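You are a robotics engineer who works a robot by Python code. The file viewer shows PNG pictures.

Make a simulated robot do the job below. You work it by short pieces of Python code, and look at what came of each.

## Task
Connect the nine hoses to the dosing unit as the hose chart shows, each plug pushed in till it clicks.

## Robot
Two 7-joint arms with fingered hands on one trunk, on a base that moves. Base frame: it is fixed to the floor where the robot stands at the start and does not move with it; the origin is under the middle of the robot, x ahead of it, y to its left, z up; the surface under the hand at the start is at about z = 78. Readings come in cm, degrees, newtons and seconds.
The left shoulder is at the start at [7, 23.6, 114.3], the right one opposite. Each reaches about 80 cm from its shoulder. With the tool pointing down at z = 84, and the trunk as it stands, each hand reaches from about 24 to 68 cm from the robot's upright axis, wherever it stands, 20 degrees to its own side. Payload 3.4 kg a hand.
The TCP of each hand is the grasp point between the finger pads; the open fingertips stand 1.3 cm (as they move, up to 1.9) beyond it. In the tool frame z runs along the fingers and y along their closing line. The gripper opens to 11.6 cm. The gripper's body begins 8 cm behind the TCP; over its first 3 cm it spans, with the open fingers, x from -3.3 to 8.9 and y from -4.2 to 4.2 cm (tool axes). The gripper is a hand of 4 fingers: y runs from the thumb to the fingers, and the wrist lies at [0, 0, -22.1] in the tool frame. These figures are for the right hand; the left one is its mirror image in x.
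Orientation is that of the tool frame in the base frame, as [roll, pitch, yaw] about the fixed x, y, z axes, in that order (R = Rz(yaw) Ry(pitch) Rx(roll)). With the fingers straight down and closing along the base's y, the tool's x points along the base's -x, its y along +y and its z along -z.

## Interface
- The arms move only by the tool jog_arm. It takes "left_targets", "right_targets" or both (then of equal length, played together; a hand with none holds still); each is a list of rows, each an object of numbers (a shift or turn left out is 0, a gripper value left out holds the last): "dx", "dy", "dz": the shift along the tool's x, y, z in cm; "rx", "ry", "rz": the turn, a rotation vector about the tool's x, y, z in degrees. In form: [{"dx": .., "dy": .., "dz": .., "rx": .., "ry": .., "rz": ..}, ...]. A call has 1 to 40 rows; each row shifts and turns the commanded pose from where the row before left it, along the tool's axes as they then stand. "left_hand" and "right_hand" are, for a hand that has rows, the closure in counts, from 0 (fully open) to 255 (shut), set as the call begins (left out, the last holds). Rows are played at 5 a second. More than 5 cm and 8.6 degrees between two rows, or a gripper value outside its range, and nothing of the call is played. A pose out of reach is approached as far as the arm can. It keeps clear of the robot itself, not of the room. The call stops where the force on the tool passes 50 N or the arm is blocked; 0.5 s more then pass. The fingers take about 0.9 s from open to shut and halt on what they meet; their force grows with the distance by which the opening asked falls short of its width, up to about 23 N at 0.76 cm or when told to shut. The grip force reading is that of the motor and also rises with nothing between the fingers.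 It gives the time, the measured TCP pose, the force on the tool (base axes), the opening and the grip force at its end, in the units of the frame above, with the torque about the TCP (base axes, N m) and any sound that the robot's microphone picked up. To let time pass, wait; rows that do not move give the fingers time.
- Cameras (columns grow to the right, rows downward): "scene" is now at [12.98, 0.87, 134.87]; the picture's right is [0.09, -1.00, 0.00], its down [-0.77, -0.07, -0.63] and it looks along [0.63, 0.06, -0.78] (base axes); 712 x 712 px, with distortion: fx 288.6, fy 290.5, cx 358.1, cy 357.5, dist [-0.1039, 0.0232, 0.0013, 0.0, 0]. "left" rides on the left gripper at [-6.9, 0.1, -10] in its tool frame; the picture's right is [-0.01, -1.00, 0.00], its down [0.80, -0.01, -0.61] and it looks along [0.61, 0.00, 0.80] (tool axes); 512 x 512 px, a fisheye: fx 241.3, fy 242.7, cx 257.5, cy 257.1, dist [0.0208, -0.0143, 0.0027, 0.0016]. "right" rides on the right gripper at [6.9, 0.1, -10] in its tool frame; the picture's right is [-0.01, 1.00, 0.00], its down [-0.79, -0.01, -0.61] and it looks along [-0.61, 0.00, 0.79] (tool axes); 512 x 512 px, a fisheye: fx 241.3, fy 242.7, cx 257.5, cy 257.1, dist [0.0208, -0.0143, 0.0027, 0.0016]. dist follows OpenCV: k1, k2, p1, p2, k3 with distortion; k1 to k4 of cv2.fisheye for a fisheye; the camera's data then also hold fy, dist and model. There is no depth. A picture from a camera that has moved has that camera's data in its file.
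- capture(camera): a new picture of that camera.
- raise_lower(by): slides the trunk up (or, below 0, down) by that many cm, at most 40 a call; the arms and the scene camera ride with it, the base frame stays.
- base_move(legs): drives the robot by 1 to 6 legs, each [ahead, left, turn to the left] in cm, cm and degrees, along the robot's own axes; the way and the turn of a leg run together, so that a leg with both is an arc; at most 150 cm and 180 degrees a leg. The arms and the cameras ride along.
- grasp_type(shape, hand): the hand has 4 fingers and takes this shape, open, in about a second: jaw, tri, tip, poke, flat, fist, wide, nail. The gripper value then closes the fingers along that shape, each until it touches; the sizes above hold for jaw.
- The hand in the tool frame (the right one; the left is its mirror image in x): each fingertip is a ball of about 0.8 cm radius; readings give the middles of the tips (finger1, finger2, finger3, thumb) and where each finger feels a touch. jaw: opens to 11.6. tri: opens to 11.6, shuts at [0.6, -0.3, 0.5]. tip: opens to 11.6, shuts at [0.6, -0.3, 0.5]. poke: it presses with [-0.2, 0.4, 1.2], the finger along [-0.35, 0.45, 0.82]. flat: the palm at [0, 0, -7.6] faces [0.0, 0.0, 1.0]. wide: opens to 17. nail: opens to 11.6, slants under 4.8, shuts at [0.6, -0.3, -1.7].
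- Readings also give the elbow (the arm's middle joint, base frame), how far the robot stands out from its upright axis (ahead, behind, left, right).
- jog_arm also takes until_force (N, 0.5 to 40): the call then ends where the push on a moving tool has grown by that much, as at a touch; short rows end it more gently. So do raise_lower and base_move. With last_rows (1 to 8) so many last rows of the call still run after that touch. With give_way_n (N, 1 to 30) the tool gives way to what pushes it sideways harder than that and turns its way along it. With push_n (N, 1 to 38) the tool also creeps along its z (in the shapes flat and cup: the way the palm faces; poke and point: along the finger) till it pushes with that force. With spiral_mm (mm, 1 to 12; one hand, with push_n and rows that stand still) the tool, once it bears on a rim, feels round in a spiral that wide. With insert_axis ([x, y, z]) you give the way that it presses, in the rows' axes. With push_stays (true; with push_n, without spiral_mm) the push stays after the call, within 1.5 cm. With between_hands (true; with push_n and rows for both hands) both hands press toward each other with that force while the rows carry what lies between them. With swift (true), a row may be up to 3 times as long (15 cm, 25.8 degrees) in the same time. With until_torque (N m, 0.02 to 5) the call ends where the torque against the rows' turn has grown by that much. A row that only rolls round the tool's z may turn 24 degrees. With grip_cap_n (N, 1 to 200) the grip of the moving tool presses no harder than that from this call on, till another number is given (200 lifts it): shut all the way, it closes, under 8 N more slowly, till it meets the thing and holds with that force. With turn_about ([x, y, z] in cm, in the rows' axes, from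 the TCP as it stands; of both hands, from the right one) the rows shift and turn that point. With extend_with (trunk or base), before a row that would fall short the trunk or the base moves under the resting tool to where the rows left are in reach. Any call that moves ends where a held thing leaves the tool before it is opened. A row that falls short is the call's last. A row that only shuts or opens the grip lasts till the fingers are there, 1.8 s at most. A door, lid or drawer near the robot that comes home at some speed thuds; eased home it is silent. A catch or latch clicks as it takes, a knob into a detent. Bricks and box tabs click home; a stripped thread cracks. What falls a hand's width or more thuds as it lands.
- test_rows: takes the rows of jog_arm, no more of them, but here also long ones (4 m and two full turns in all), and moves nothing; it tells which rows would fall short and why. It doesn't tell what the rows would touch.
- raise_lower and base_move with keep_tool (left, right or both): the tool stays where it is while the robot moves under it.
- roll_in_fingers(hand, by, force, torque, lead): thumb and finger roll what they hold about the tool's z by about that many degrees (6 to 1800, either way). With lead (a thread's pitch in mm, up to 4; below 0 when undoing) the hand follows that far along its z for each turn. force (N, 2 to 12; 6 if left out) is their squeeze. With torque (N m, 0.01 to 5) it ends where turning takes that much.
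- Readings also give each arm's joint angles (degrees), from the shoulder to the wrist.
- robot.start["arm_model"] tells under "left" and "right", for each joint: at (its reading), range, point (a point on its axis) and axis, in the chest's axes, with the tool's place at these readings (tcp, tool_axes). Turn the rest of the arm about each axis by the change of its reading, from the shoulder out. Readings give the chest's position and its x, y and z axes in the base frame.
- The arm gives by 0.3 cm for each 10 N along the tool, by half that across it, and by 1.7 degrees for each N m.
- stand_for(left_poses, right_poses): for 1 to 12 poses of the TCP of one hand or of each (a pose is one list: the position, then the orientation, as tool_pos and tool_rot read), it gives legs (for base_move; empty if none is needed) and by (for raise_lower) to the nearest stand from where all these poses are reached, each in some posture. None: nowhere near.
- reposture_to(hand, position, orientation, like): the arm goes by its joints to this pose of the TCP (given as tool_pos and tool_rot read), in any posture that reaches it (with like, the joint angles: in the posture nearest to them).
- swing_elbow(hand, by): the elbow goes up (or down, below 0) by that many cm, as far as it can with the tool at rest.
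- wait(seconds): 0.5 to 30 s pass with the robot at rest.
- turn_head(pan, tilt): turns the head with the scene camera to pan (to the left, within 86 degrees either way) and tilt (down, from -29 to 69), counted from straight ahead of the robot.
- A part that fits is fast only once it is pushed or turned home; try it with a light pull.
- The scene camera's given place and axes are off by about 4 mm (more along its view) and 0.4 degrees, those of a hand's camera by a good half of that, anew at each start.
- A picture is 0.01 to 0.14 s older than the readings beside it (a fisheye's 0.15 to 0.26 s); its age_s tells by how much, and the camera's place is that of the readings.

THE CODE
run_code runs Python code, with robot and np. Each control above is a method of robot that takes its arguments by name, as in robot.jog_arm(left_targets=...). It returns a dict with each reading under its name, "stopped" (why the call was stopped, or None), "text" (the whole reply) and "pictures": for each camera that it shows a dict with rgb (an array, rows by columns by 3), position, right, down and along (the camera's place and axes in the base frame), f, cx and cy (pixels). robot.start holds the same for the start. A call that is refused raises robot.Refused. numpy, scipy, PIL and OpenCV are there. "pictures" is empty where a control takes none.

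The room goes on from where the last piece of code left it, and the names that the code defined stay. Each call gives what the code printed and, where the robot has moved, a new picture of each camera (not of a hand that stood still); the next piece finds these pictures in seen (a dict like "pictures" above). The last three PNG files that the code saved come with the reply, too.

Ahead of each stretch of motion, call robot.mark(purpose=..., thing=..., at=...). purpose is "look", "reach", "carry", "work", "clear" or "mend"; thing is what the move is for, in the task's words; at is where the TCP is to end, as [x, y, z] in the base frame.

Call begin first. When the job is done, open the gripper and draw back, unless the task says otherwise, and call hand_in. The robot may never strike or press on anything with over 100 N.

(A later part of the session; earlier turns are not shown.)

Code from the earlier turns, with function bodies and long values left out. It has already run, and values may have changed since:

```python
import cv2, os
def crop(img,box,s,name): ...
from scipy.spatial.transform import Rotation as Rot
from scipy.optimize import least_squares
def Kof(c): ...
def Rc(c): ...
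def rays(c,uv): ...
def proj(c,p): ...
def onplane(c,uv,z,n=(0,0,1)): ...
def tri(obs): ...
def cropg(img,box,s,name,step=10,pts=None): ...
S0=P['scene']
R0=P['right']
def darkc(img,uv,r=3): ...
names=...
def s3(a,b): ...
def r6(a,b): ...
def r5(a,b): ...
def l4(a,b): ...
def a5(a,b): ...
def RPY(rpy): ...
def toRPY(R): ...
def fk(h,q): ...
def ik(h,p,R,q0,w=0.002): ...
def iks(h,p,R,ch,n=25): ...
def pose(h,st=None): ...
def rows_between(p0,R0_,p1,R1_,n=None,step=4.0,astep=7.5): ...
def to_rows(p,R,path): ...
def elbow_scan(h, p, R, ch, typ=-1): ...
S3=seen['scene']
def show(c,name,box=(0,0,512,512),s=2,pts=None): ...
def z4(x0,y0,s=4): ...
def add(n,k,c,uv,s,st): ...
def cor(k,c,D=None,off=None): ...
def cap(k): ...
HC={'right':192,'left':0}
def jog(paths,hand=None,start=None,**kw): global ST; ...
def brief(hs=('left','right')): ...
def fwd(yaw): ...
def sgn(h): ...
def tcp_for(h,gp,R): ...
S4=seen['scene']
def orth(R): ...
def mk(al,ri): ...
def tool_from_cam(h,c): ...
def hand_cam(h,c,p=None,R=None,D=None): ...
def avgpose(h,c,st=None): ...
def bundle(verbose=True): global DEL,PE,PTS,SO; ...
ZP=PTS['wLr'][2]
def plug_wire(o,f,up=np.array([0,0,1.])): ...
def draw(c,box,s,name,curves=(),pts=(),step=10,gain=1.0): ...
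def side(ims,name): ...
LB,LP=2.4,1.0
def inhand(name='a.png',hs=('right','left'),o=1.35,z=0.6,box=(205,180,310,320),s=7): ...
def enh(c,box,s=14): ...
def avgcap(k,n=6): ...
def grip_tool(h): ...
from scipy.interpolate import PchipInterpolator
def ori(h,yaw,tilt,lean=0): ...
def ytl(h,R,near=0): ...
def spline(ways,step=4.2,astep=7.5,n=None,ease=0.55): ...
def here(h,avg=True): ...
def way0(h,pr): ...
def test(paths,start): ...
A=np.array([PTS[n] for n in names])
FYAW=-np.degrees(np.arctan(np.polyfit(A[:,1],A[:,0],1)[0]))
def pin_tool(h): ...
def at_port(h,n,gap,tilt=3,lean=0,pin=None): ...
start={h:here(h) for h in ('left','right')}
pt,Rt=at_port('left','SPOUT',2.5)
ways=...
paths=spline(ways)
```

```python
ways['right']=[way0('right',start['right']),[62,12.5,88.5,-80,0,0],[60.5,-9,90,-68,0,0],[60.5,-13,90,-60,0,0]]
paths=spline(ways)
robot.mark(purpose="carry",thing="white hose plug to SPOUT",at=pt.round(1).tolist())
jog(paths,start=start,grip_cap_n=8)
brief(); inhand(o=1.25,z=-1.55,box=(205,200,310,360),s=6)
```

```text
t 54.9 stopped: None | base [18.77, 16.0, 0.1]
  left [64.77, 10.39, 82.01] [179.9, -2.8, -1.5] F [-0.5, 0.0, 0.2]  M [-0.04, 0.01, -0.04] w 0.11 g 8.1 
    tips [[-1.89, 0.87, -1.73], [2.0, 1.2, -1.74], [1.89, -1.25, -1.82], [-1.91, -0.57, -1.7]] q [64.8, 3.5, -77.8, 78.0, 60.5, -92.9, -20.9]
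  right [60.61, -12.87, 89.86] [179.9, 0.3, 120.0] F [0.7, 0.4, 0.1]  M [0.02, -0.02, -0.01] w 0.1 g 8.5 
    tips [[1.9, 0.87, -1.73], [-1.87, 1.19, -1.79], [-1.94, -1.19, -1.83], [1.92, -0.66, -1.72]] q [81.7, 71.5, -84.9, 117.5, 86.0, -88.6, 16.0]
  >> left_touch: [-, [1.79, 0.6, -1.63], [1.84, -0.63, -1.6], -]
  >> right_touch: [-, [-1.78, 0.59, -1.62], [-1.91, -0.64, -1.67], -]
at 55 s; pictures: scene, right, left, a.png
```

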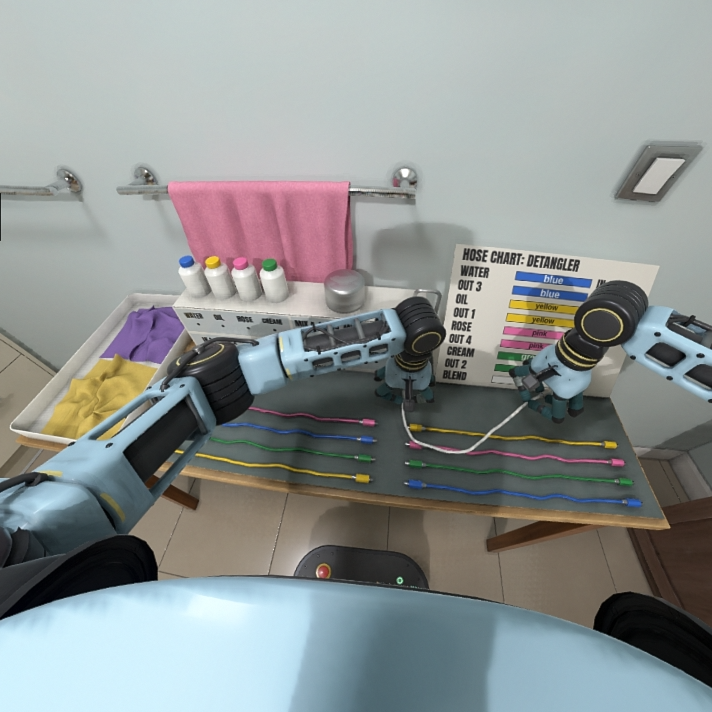

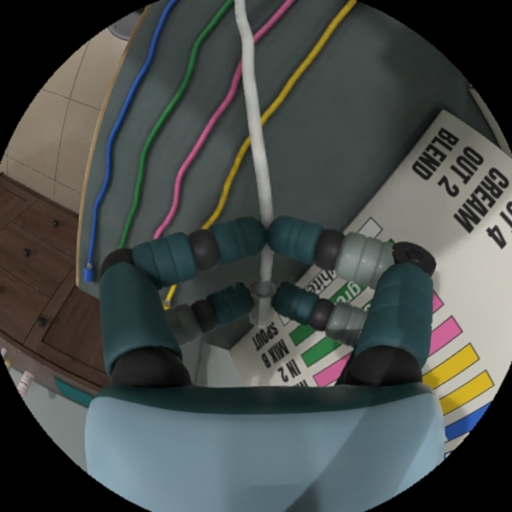

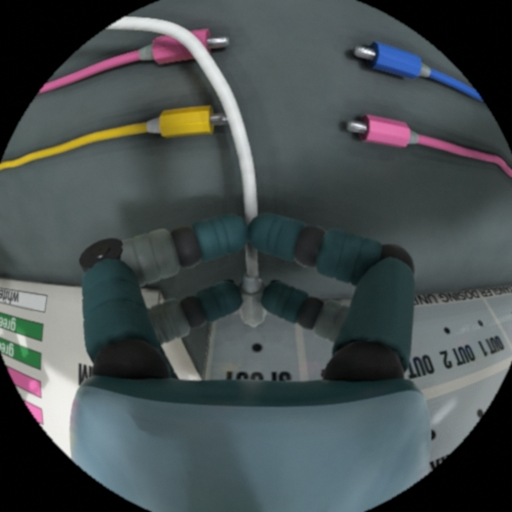

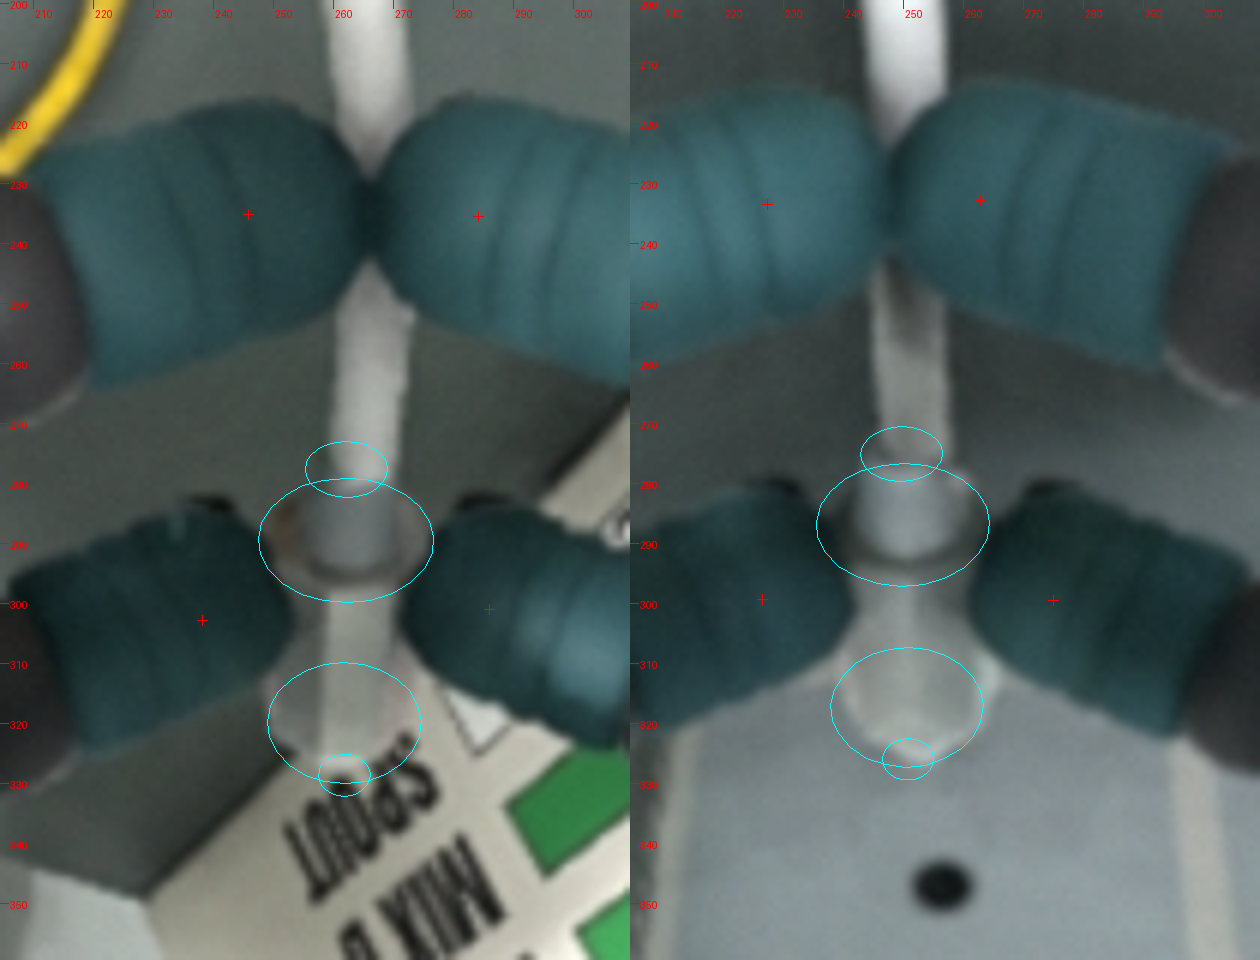

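```python
L7=seen['left']
def facen(): return fwd(FYAW)
def hole_meas(h,n,c,pr,uv=None,r=8):
    cw=hand_cam(h,c,*pr)
    uv0=proj(cw,PTS[n])[0] if uv is None else uv
    uvm=darkc(c['rgb'],uv0,r)
    P_=onplane(cw,uvm,PTS[n]@facen(),facen())[0]
    return P_,uvm,uv0
pr=avgpose('left',L7)
Ph,uvm,uv0=hole_meas('left','SPOUT',L7,pr)
print(pose('left')[0],tool_from_cam('left',L7)[0],Ph,PTS['SPOUT'],uvm,uv0)
print('hole in tool',pr[1].T@(Ph-pr[0]))
cw=hand_cam('left',L7,*pr)
print(onplane(cw,[(227.5,119),(210,121),(162,123.5),(149,126),(347,126),(366,129),(409,135)],ZP))
print(PTS['yRl'],PTS['pLr'])
draw(cw,(130,20,440,160),4,'a.png',pts=[PTS['yRl'],PTS['pLr'],PTS['pRl'],PTS['bLr']])
```

```text
[64.77 10.39 82.01] [64.65 10.49 81.93] [71.84 10.61 83.69] [71.83 10.36 83.7 ] [256.62 347.27] [252.81 347.37]
hole in tool [ 7.2  -0.35 -1.37]
[[58.73  9.54 80.09]
 [58.76  8.72 80.09]
 [58.59  6.36 80.09]
 [58.61  5.66 80.09]
 [58.92 15.16 80.09]
 [58.96 16.17 80.09]
 [58.88 18.73 80.09]]
[58.53  7.33 80.1 ] [58.9  17.06 80.1 ]
at 55 s; pictures: a.png
```

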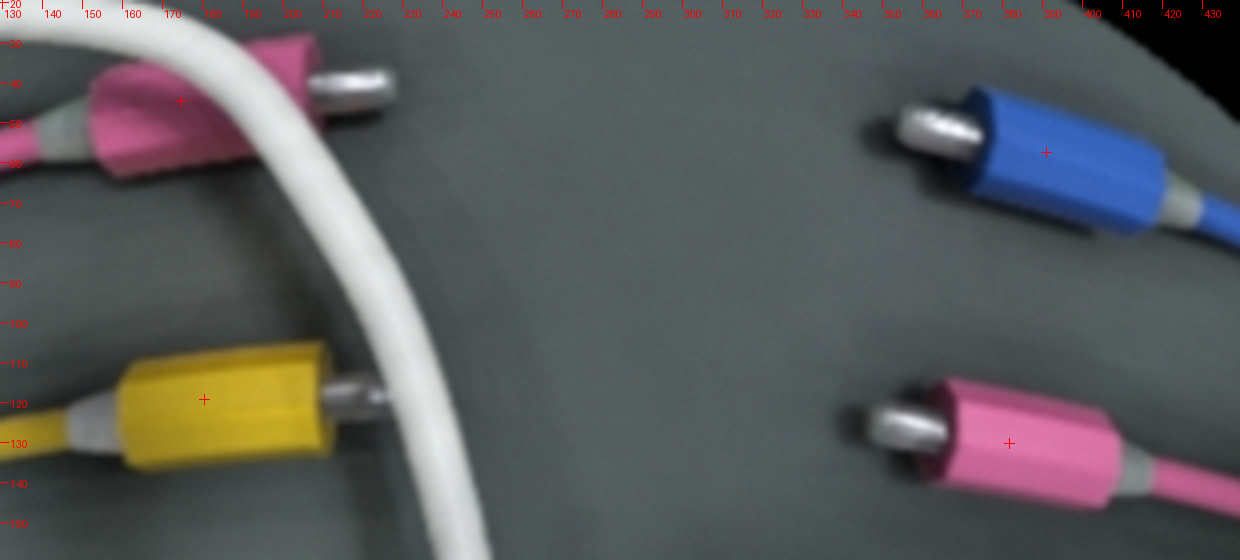

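```python
def wrows(h,ds):
    """world shifts -> rows"""
    R=pose(h)[1]; return [dict(zip(('dx','dy','dz'),[float(a) for a in R.T@np.array(d)])) for d in ds]
PIN={'left':np.array([4.55,-0.1,-1.45])}
n_=facen(); pinw=pr[0]+pr[1]@PIN['left']; d=Ph-pinw; gap=d@n_; lat=d-gap*n_; print(gap,lat)
ds=[lat*0.6+n_*0.7,lat*0.4+n_*0.7,n_*0.5,n_*0.35]+[n_*0.2]*8
robot.mark(purpose="work",thing="white hose plug into SPOUT",at=(pr[0]+d+n_*1.0).round(1).tolist())
p_before=pose('left')[0]
ST=robot.jog_arm(left_targets=wrows('left',ds),until_force=3)
brief(('left',)); print('advance',(pose('left')[0]-p_before)@n_,'gap was',gap)
inhand(hs=('left',),o=1.15,z=-1.5,box=(205,260,310,360),s=8)
```

```text
2.6463602089474425 [0.01 0.24 0.05]
t 57.5 stopped: stopped in row 10 (left hand): the force on the tool changed by as much as was asked; the commanded pose now lies on the row's line, as far along as the tool got | base [18.77, 16.01, 0.1]
  left [67.63, 10.46, 82.17] [179.9, -3.2, -1.4] F [1.3, -0.6, 0.0]  M [-0.04, 0.0, -0.01] w 0.11 g 7.8 
    tips [[-1.89, 0.87, -1.73], [2.0, 1.2, -1.74], [1.89, -1.25, -1.82], [-1.91, -0.57, -1.7]] q [66.5, 0.9, -76.9, 69.8, 60.7, -91.4, -26.2]
  >> left_touch: [-, [1.79, 0.57, -1.58], [1.96, -0.65, -1.6], -]
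  >> right_touch: [-, [-1.78, 0.59, -1.62], [-1.84, -0.7, -1.66], -]
  >> stopped in row 10 (left hand): the force on the tool changed by as much as was asked; the commanded pose now lies on the row's line, as far along as the tool got
advance 2.857498435418163 gap was 2.6463602089474425
at 58 s; pictures: scene, left, a.png
```

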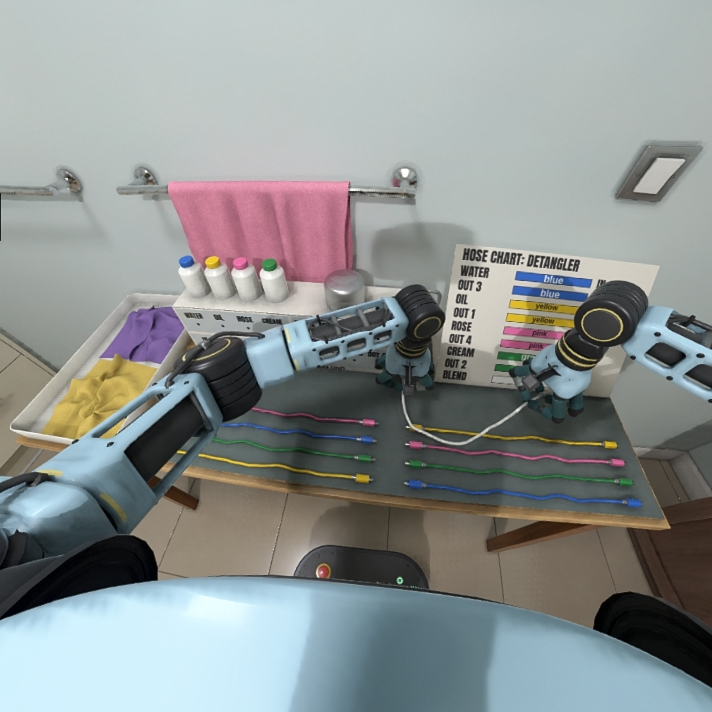

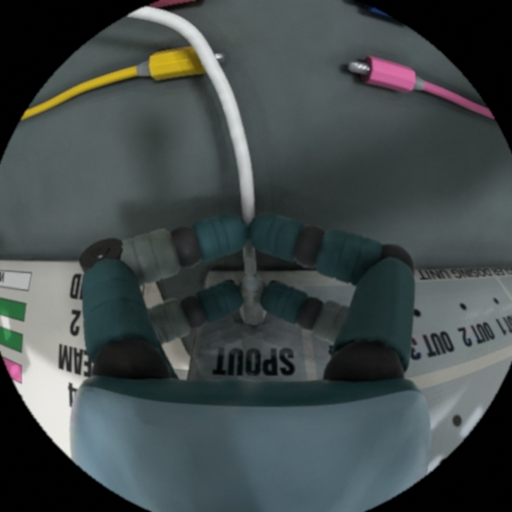

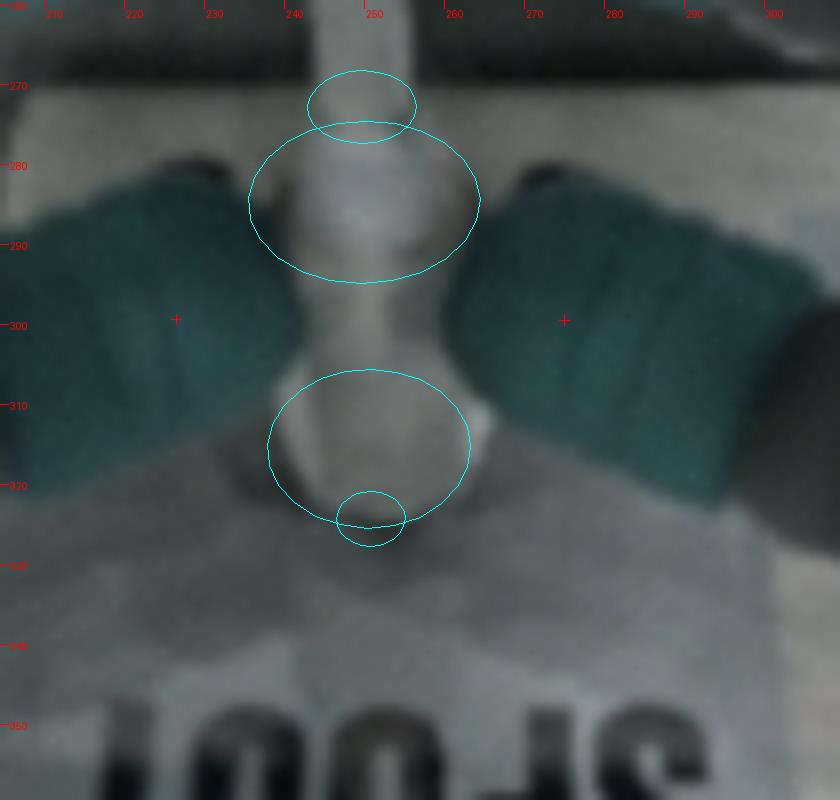

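```python
La=avgcap('left',8); pr=avgpose('left',La); cw=hand_cam('left',La,*pr)
print(pr[0],proj(cw,Ph),pr[1].T@(Ph-pr[0]))
def enh2(c,box,s=14,pc=(1,99.5)):
    x0,y0,x1,y1=box; a=c['rgb'][y0:y1,x0:x1].astype(float); lo,hi=np.percentile(a,pc); a=np.clip((a-lo)/(hi-lo),0,1)*255
    c2=dict(c); im=np.zeros_like(c['rgb'],dtype=float); im[y0:y1,x0:x1]=a; c2['rgb']=im; return c2
box=(222,270,282,345)
side([draw(enh2(hand_cam('left',L7),box),box,12,None),draw(enh2(cw,box),box,12,None,pts=[Ph])],'a.png')
# register the label against the last picture
print(onplane(hand_cam('left',L7,*avgpose('left',L7,dict(left_tool_pos=[64.77,10.39,82.01],left_tool_rot=[179.9,-2.8,-1.5]))),[darkc(L7['rgb'],(446,330),4),darkc(L7['rgb'],(481,414),5)],PTS['SPOUT']@n_,n_))
print(onplane(cw,[darkc(La['rgb'],(417,312),5),darkc(La['rgb'],(463,306),4),darkc(La['rgb'],(457,421),6)],PTS['SPOUT']@n_,n_), PTS['OUT 3'],PTS['OUT 2'],PTS['MIX B'])
```

```text
[67.64 10.49 82.13] [[254.75 320.67]] [ 4.28 -0.23 -1.32]
code3:8: RuntimeWarning: invalid value encountered in scalar divide
  u,v=(a*xx).sum()/a.sum(),(a*yy).sum()/a.sum()
[[72.22 26.62 83.69]
 [  nan   nan   nan]]
[[72.1  21.58 83.7 ]
 [72.22 26.61 83.67]
 [72.1  21.6  91.43]] [72.1  21.34 83.69] [72.22 26.33 83.7 ] [72.22 26.33 91.39]
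at 58 s; pictures: a.png
```

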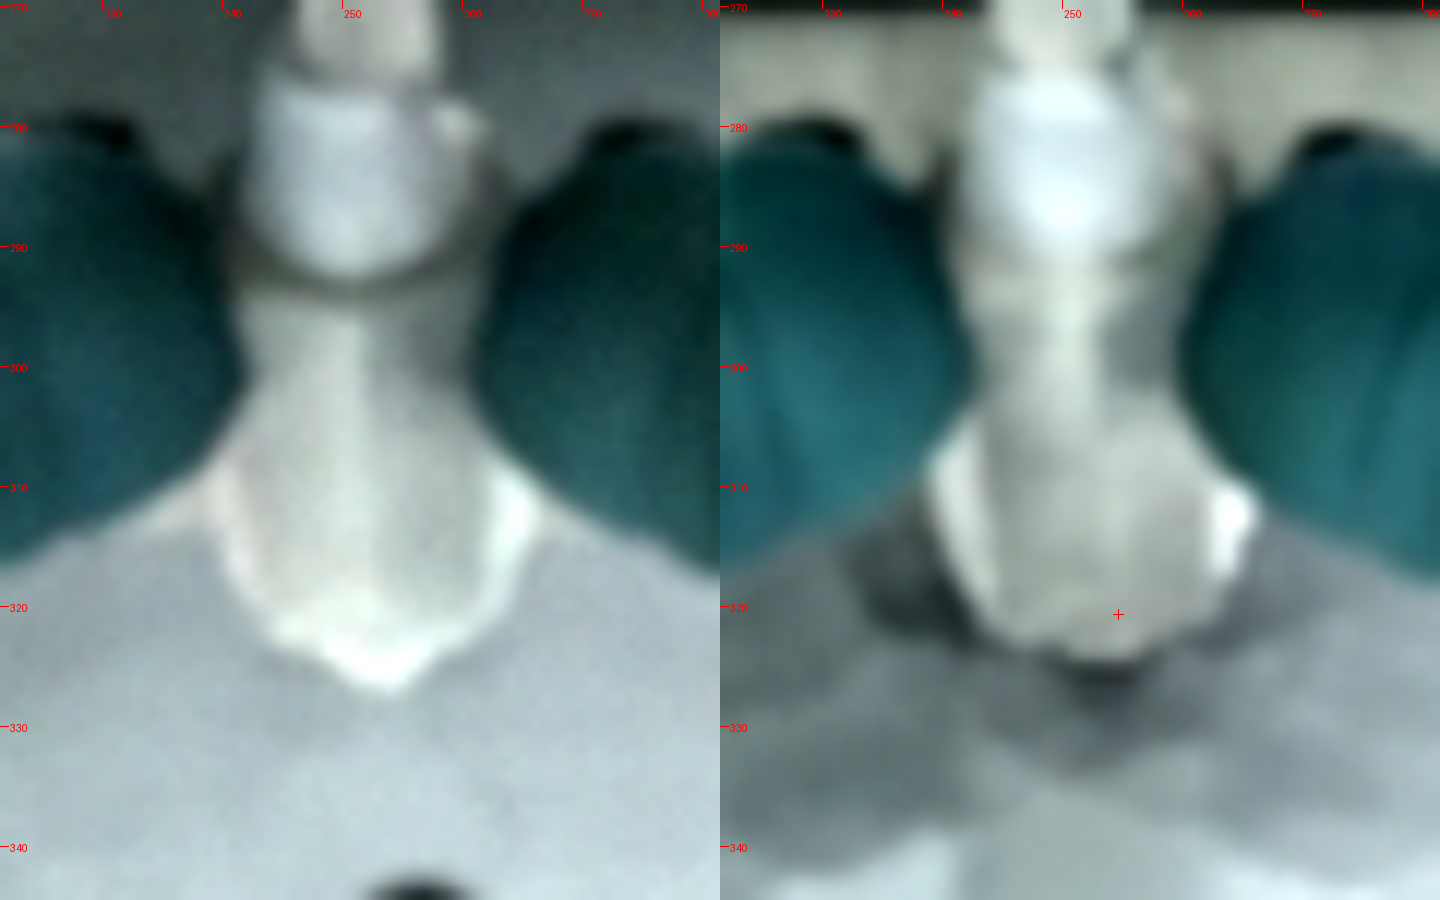

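```python
ax=pose('left')[1].T@n_
p_before=pose('left')[0]
ST=robot.jog_arm(left_targets=[{},{}],push_n=12,spiral_mm=2,insert_axis=[float(a) for a in ax])
brief(('left',)); print('advance',(pose('left')[0]-p_before)@n_)
inhand(hs=('left',),o=1.15,z=-1.5,box=(205,260,310,360),s=8)
```

```text
t 74.8 stopped: None | base [18.77, 16.01, 0.1]
  left [67.95, 10.55, 82.16] [179.9, -3.3, -1.5] F [-5.9, 0.7, 0.2] [-5.98, -0.04, 0.74] M [-0.01, -0.16, 0.04] w 0.08 g 8.2 
    tips [[-1.89, 0.87, -1.73], [2.0, 1.2, -1.74], [1.89, -1.25, -1.82], [-1.91, -0.57, -1.7]] q [66.1, 0.2, -76.0, 68.2, 59.8, -91.4, -27.5]
  >> left_touch: [-, [1.69, 0.57, -1.63], [1.88, -0.59, -1.68], -]
  >> right_touch: [-, [-1.8, 0.64, -1.58], [-1.89, -0.73, -1.67], -]
  >> the left tool went since the first touch: [0.25, -0.01, 0.02]
advance 0.3177494007842405
at 75 s; pictures: scene, left, a.png
```

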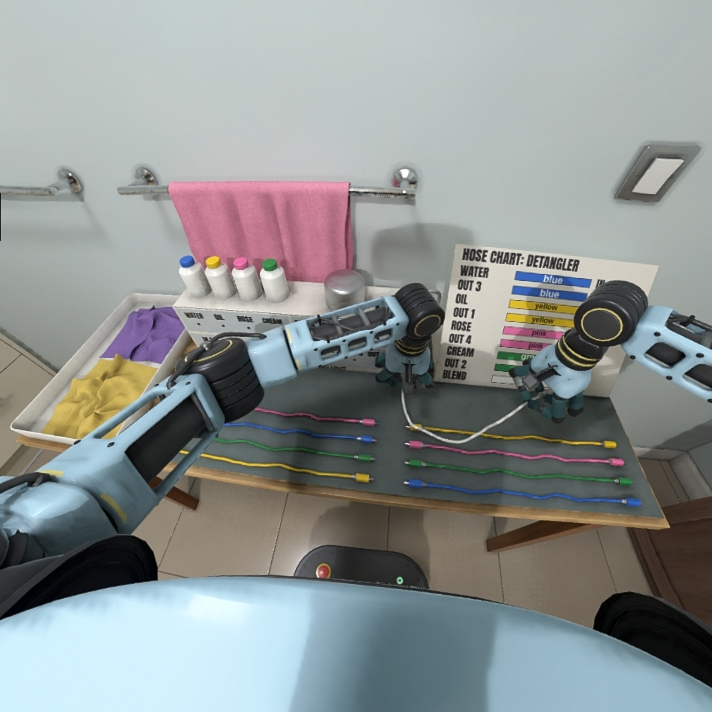

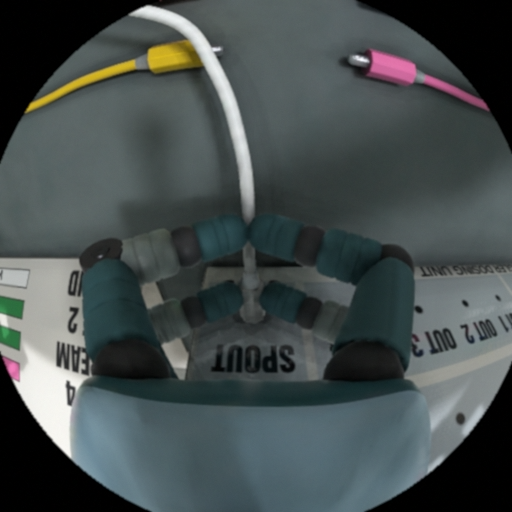

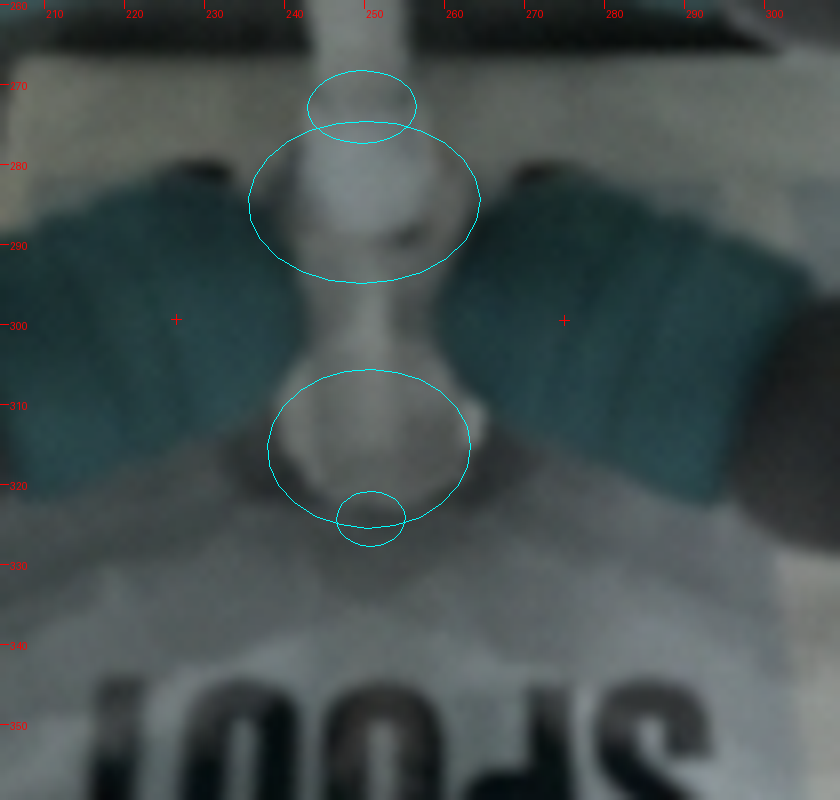

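```python
p_before=pose('left')[0]
ST=robot.jog_arm(left_targets=[{},{}]+wrows('left',[n_*0.08]*11),until_force=9,grip_cap_n=13)
brief(('left',)); print('advance',(pose('left')[0]-p_before)@n_)
inhand(hs=('left',),o=1.15,z=-1.5,box=(205,260,310,360),s=8)
```

```text
t 78.1 stopped: stopped in row 13 (left hand): the force on the tool changed by as much as was asked; the commanded pose now lies on the row's line, as far along as the tool got | base [18.78, 16.0, 0.1]
  left [68.42, 10.51, 82.27] [179.8, -3.4, -1.5] F [-6.4, 2.0, 2.5]  M [-0.03, -0.15, 0.03] w 0.06 g 7.8 
    tips [[-1.89, 0.87, -1.73], [1.93, 1.1, -1.83], [1.89, -1.25, -1.82], [-1.91, -0.57, -1.7]] q [66.3, -0.3, -75.7, 66.9, 59.7, -91.1, -28.2]
  >> left_touch: [-, [1.84, 0.52, -1.69], [1.93, -0.56, -1.67], -]
  >> right_touch: [-, [-1.85, 0.68, -1.64], [-1.87, -0.74, -1.69], -]
  >> heard: snap
  >> stopped in row 13 (left hand): the force on the tool changed by as much as was asked; the commanded pose now lies on the row's line, as far along as the tool got
advance 0.4708241576852043
at 78 s; pictures: scene, left, a.png
```

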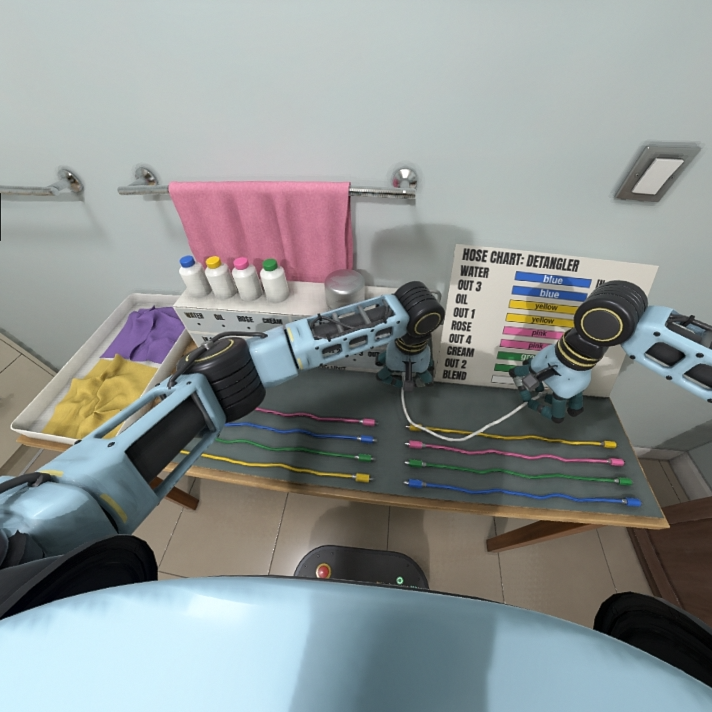

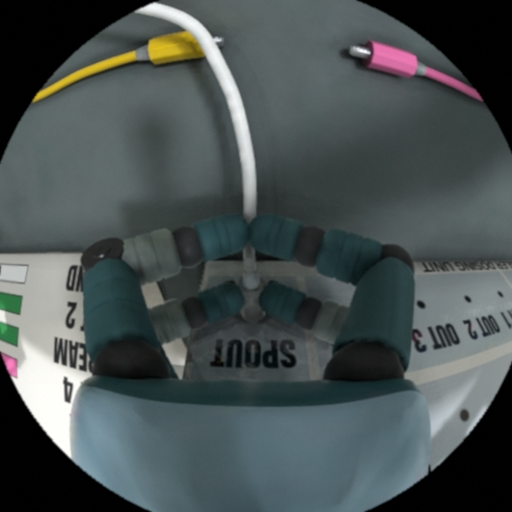

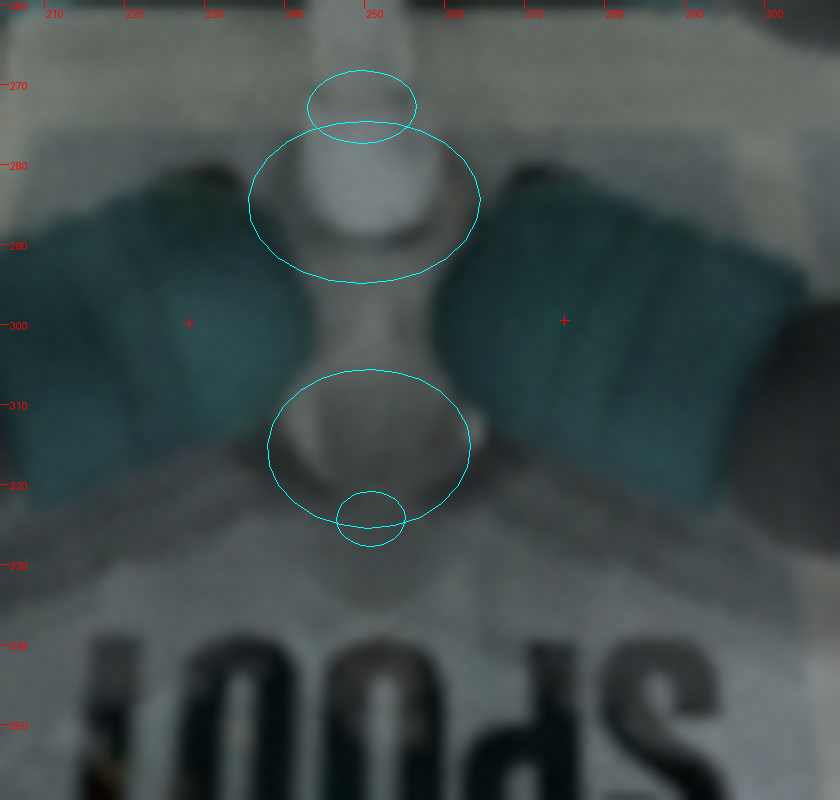

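```python
p_before=pose('left')[0]
ST=robot.jog_arm(left_targets=wrows('left',[-n_*0.12,-n_*0.1,-n_*0.08])+[{},{},{}])
brief(('left',)); print('advance',(pose('left')[0]-p_before)@n_)
inhand(hs=('left',),o=1.15,z=-1.5,box=(205,260,310,360),s=8)
```

```text
t 80.0 stopped: None | base [18.77, 16.0, 0.1]
  left [68.22, 10.55, 82.22] [179.9, -3.1, -1.6] F [-0.3, 2.1, 2.0] [-0.05, 0.69, 2.53] M [-0.03, -0.06, 0.03] w 0.05 g 5.2 
    tips [[-1.89, 0.87, -1.73], [1.93, 1.1, -1.83], [1.95, -1.09, -1.84], [-1.91, -0.57, -1.7]] q [66.3, 0.0, -75.6, 67.5, 59.8, -91.4, -28.0]
  >> left_touch: [-, [1.77, 0.55, -1.57], [1.9, -0.6, -1.57], -]
  >> right_touch: [-, [-1.86, 0.78, -1.59], [-1.86, -0.76, -1.62], -]
advance -0.20090182446887053
at 80 s; pictures: scene, a.png
```

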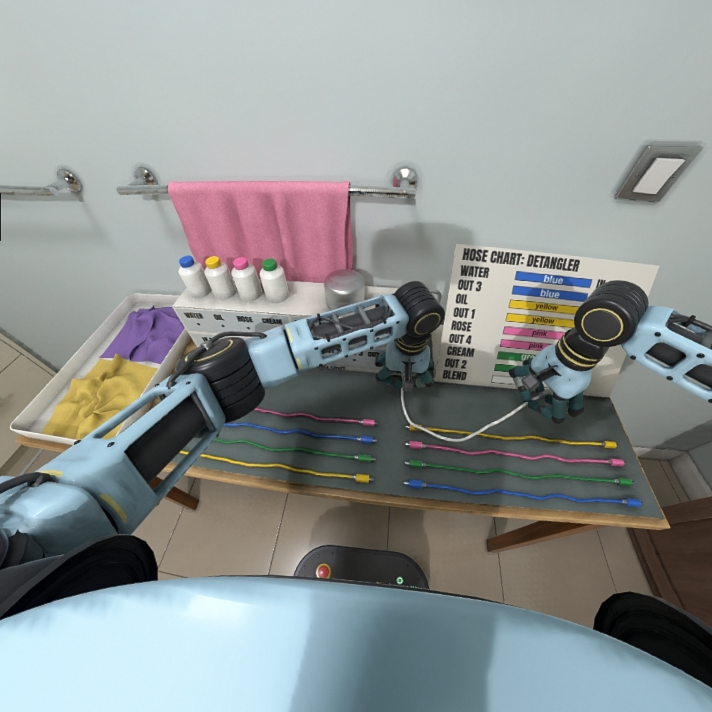

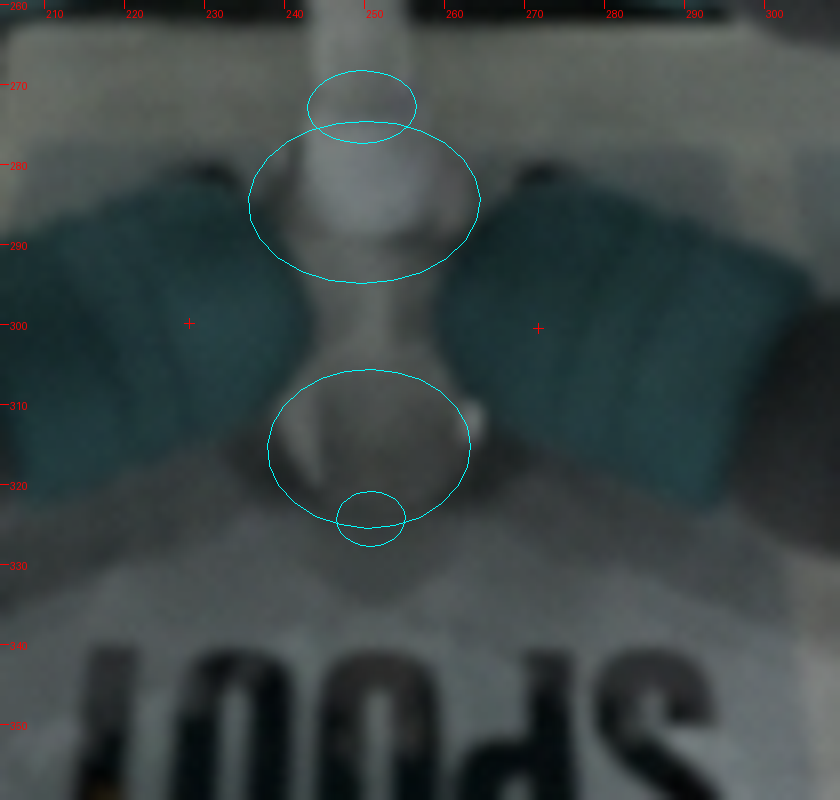

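```python
p_before=pose('left')[0]
ST=robot.jog_arm(left_targets=wrows('left',[-n_*0.1,-n_*0.08])+[{},{},{}])
brief(('left',)); print('advance',(pose('left')[0]-p_before)@n_)
```

```text
t 81.3 stopped: None | base [18.77, 16.01, 0.1]
  left [68.24, 10.48, 82.21] [179.7, -3.1, -1.6] F [4.0, 1.1, 1.9] [4.5, 0.48, 2.36] M [-0.05, 0.01, -0.02] w 0.0 g 5.0 
    tips [[-1.89, 0.87, -1.73], [1.92, 1.21, -1.8], [1.88, -1.27, -1.76], [-1.85, -0.66, -1.56]] q [66.2, 0.2, -75.6, 68.0, 59.8, -91.6, -27.7]
  >> left_touch: [-, [1.77, 0.54, -1.63], [1.91, -0.55, -1.54], -]
  >> right_touch: [-, [-1.91, 0.68, -1.63], [-1.96, -0.72, -1.7], -]
advance 0.021673118889435003
at 81 s; pictures: scene
```

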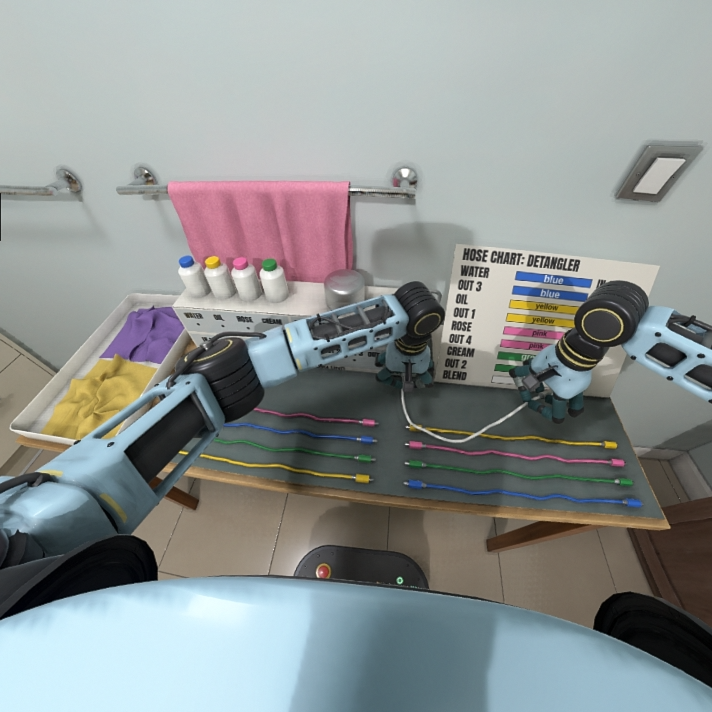

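```python
print(onplane(cor('scene',S3),[(435.3,380.5),(611,397.5),(416.5,374.5),(203,354.5)],79.4))
print(tri([(cor('scene',S4),(457,245.5)),(cor('scene',S0),(380.8,201)),(cor('right',R0),(300,336))]))
start={h:here(h) for h in ('left','right')}
R=ori('left',88.6,-1); gL=tcp_for('left',PTS['pLl']-0.6*fwd(88.6),R)
l0=way0('left',start['left']); r0=way0('right',start['right']); print(l0,r0)
ways={'left':[l0,[l0[0]-0.3,l0[1],l0[2]+2.2]+l0[3:],[64,14,88.5,8,2,0],[60.5,45,87,72,0,0],list(gL+[0,0,4])+[88.6,-1,0]],
      'right':[r0,[r0[0]+.2,r0[1]-.5,r0[2]-.2]+r0[3:],[62,-16,87.5,-72,0,0],[62.5,-20.5,82,-88,0,0],[62.5,-21,79.2,-91.4,0,0]]}
paths=spline(ways); print(len(paths['left']))
test(paths,start)
```

```text
[[ 71.04   2.46  79.4 ]
 [ 69.91 -40.    79.4 ]
 [ 72.34   6.81  79.4 ]
 [ 73.3   60.63  79.4 ]]
(array([ 85.68,   2.16, 105.46]), [0.31, 0.55, 0.55])
[np.float64(68.2702690279092), np.float64(10.48299554773482), np.float64(82.15045170681213), np.float64(-1.5804022018571118), np.float64(3.1000341551610617), np.float64(0.2153856497414094)] [np.float64(60.66756944831989), np.float64(-12.895047066866862), np.float64(89.79818140164345), np.float64(-59.99050858936076), np.float64(0.2589500491169701), np.float64(-0.06903646289913776)]
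24
every row is in reach
left fingertips at the last pose, as now bent (base frame): [[60.3, 53.9, 84.2], [60.8, 57.7, 84.2], [58.4, 57.8, 84.2], [58.9, 54.0, 84.1]]
right fingertips at the last pose, as now bent (base frame): [[63.3, -19.2, 80.9], [63.6, -23.0, 81.0], [61.2, -23.0, 81.0], [61.8, -19.2, 80.9]]
at 81 s; pictures: scene
```

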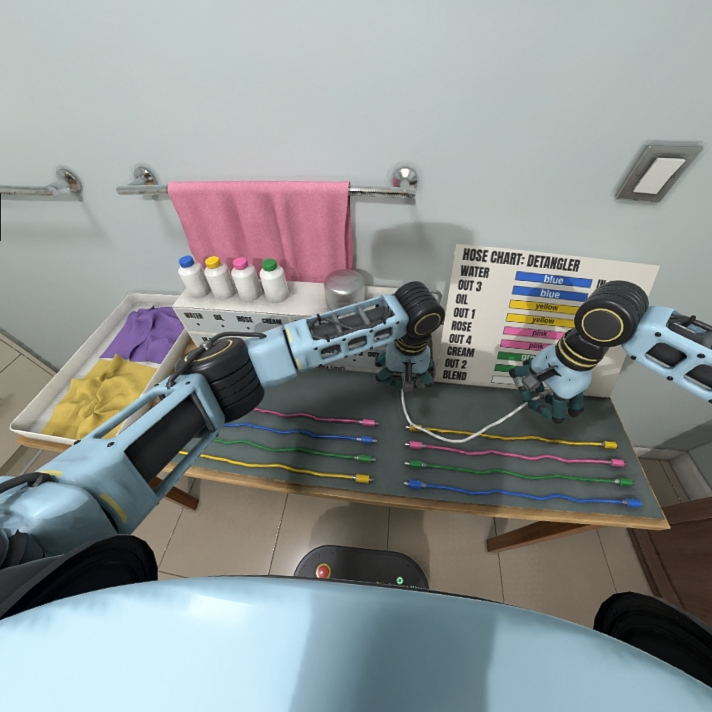

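```python
robot.mark(purpose="clear",thing="white hose plug in SPOUT",at=list(np.round(l0[:3],1)))
ST=robot.jog_arm(left_targets=wrows('left',[n_*0.12])+[{}],left_hand=203); HC['left']=203
brief(('left',))
robot.mark(purpose="carry",thing="white hose, free end (left hand goes on to the pink hose)",at=[62.5,-21,78.6])
start['left']=(start['left'][0]+n_*0.12,start['left'][1])
for h in paths: pass
paths['right']=paths['right']+[(paths['right'][-1][0]-[0,0,dz],paths['right'][-1][1]) for dz in (0.3,0.5)]
jog(paths,start=start)
brief()
```

```text
t 82.2 stopped: None | base [18.76, 16.0, 0.1]
  left [68.2, 10.52, 82.02] [179.8, -3.1, -1.6] F [0.2, 0.4, 0.7]  M [-0.04, -0.03, 0.03] w 2.33 g 0.2 
    tips [[-1.84, 2.03, -1.76], [1.96, 2.02, -1.72], [1.86, -1.97, -1.73], [-2.0, -1.95, -1.67]] q [66.1, 0.1, -75.7, 67.7, 59.8, -91.4, -27.9]
  >> right_touch: [-, [-1.79, 0.73, -1.63], [-1.92, -0.7, -1.59], -]
t 88.8 stopped: None | base [18.77, 16.01, 0.1]
  left [59.42, 55.79, 82.48] [-179.6, 0.9, 88.5] F [0.2, -1.2, -0.1]  M [-0.02, 0.02, -0.01] w 2.36 g 0.0 
    tips [[-1.84, 2.03, -1.76], [1.96, 2.02, -1.72], [1.86, -1.97, -1.73], [-2.0, -1.95, -1.67]] q [47.0, 81.6, -60.8, 107.6, 81.2, -78.8, 23.7]
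  right [62.38, -21.04, 78.7] [-179.7, -0.1, 88.8] F [0.5, -0.6, 0.0]  M [0.0, 0.0, 0.02] w 0.09 g 8.2 
    tips [[1.9, 0.84, -1.68], [-1.87, 1.19, -1.79], [-1.94, -1.19, -1.83], [1.92, -0.66, -1.72]] q [69.1, 73.0, -89.2, 101.0, 80.2, -72.4, 30.6]
  >> right_touch: [-, [-1.77, 0.71, -1.66], [-1.9, -0.67, -1.64], -]
at 89 s; pictures: scene, right, left
```

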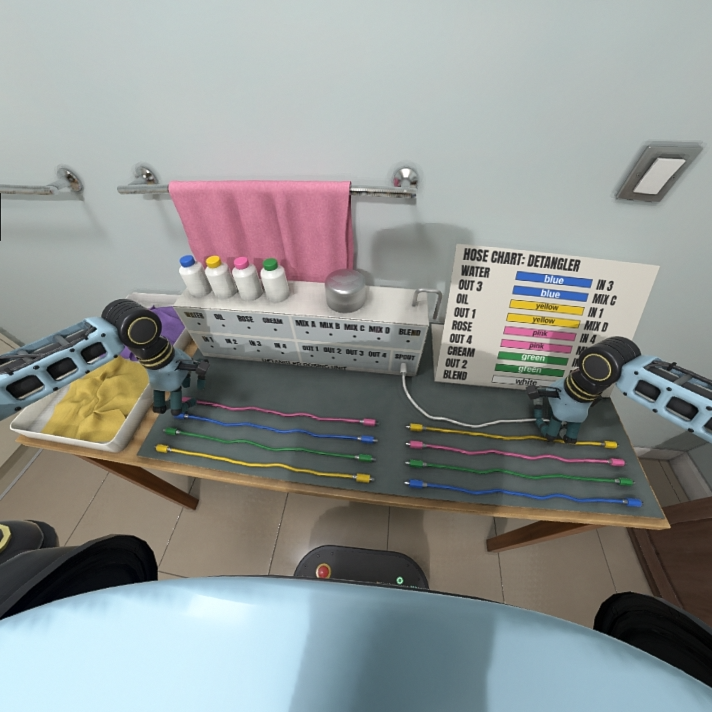

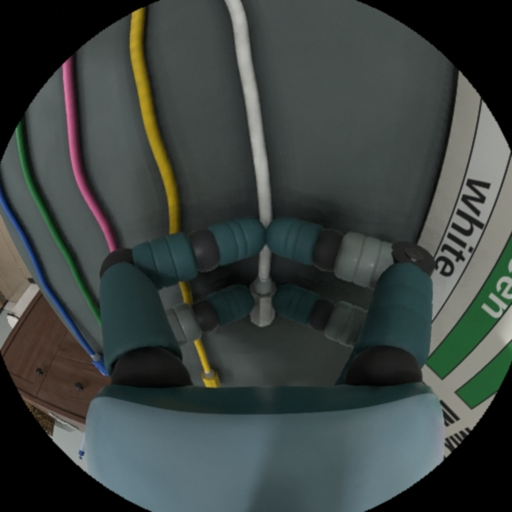

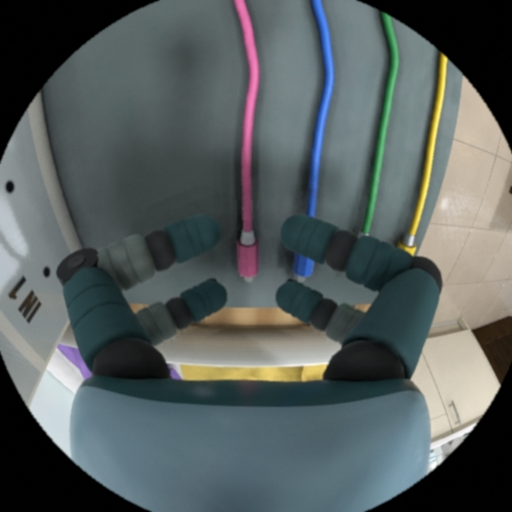

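```python
from scipy.optimize import minimize
RB=0.69
def cmask(rgb,col):
    a=np.clip(rgb,0,255).astype(np.float32); r,g,b=a[...,0],a[...,1],a[...,2]; s_=r+g+b+12
    if col=='pink': v=(r-g)/s_; lo,hi=0.03,0.17
    elif col=='blue': v=(b-g)/s_; lo,hi=0.04,0.20
    elif col=='green': v=(g-np.maximum(b,r))/s_; lo,hi=0.04,0.16
    elif col=='yellow': v=(np.minimum(r,g*1.15)-b)/s_; lo,hi=0.05,0.30
    else: v=a.min(2); lo,hi=np.percentile(v[150:330,200:310],60)+10,np.percentile(v[150:330,200:310],60)+45
    return np.clip((v-lo)/(hi-lo),0,1)
def ring(o,f,a,r,n=16):
    s_=np.cross([0,0,1.],f); s_/=np.linalg.norm(s_); u=np.cross(f,s_); t=np.linspace(0,2*np.pi,n,endpoint=False)
    return o+f*a+r*(np.cos(t)[:,None]*s_+np.sin(t)[:,None]*u)
def sil(c,pts,box,ss=4):
    x0,y0,x1,y1=box; uv=(proj(c,pts)-[x0-.5,y0-.5])*ss-.5
    m=np.zeros(((y1-y0)*ss,(x1-x0)*ss),np.uint8)
    cv2.fillConvexPoly(m,cv2.convexHull((uv*16).astype(np.int32)),255,cv2.LINE_AA,4)
    return cv2.resize(m,(x1-x0,y1-y0),interpolation=cv2.INTER_AREA)/255.
def plug_sil(c,o,f,box):
    body=sil(c,np.vstack([ring(o,f,0,RB),ring(o,f,LB,RB)]),box)
    fer=sil(c,np.vstack([ring(o,f,0,.45),ring(o,f,-.72,.3)]),box)
    return body,fer
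def fit_mat(c,col,o0,yaw0,name=None):
    """plug lying on the mat: rear face centre and heading"""
    M=cmask(c['rgb'],col); o0=np.array([o0[0],o0[1],ZP]); 
    uv=proj(c,o0+fwd(yaw0)*1.0)[0]; sc=c['f']/np.linalg.norm(o0-c['position']); w=int(sc*3.2)+3
    box=(max(0,int(uv[0])-w),max(0,int(uv[1])-w),min(M.shape[1],int(uv[0])+w),min(M.shape[0],int(uv[1])+w)); Mb=M[box[1]:box[3],box[0]:box[2]]
    def cost(v):
        f=fwd(v[2]*10); o=np.array([v[0],v[1],ZP])-f*1.2; body,fer=plug_sil(c,o,f,box)
        hose=sil(c,np.vstack([ring(o,f,-.72,.28),ring(o-[0,0,.1],f,-2.0,.28)]),box)
        pred=np.maximum(body,fer) if col=='white' else body*(1-fer)
        pred=np.maximum(pred,hose*(1-fer))
        return (pred*(1-2*Mb)).sum()/sc**2
    c0=o0+fwd(yaw0)*1.2; best=None
    for dx,dy in ((0,0),(.6,0),(-.6,0),(0,.6),(0,-.6)):
        x0=np.array([c0[0]+dx,c0[1]+dy,yaw0/10])
        s=minimize(cost,x0,method='Nelder-Mead',options=dict(initial_simplex=np.vstack([x0,x0+np.diag([.3,.3,.8])]),xatol=.01,fatol=1e-3))
        if best is None or s.fun<best.fun: best=s
    yaw=best.x[2]*10; o=np.array([best.x[0],best.x[1],ZP])-fwd(yaw)*1.2
    if name: 
        return o,yaw,best.fun,draw(c,box,max(3,600//(2*w)),None,plug_wire(o,fwd(yaw)),gain=1.2)
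    return o,yaw,best.fun
L8=cap('left'); pr=avgpose('left',L8); cw=hand_cam('left',L8,*pr)
o,yaw,cs,im=fit_mat(cw,'pink',PTS['pLl']-1.2*fwd(88.6),88.6,True); print(o,yaw,cs,PTS['pLl']-1.2*fwd(88.6))
o2,yaw2,cs,im2=fit_mat(cw,'blue',PTS['bLl']-1.2*fwd(88.6),88.6,True); print(o2,yaw2,cs,PTS['bLl']-1.2*fwd(88.6))
side([im,im2],'a.png')
```

```text
[59.78 56.87 80.09] 88.67236216130004 -2.704639701548255 [59.82 57.07 80.1 ]
[56.09 56.88 80.09] 88.09310917670894 0.13300050700920552 [56.   57.19 80.1 ]
at 89 s; pictures: a.png
```

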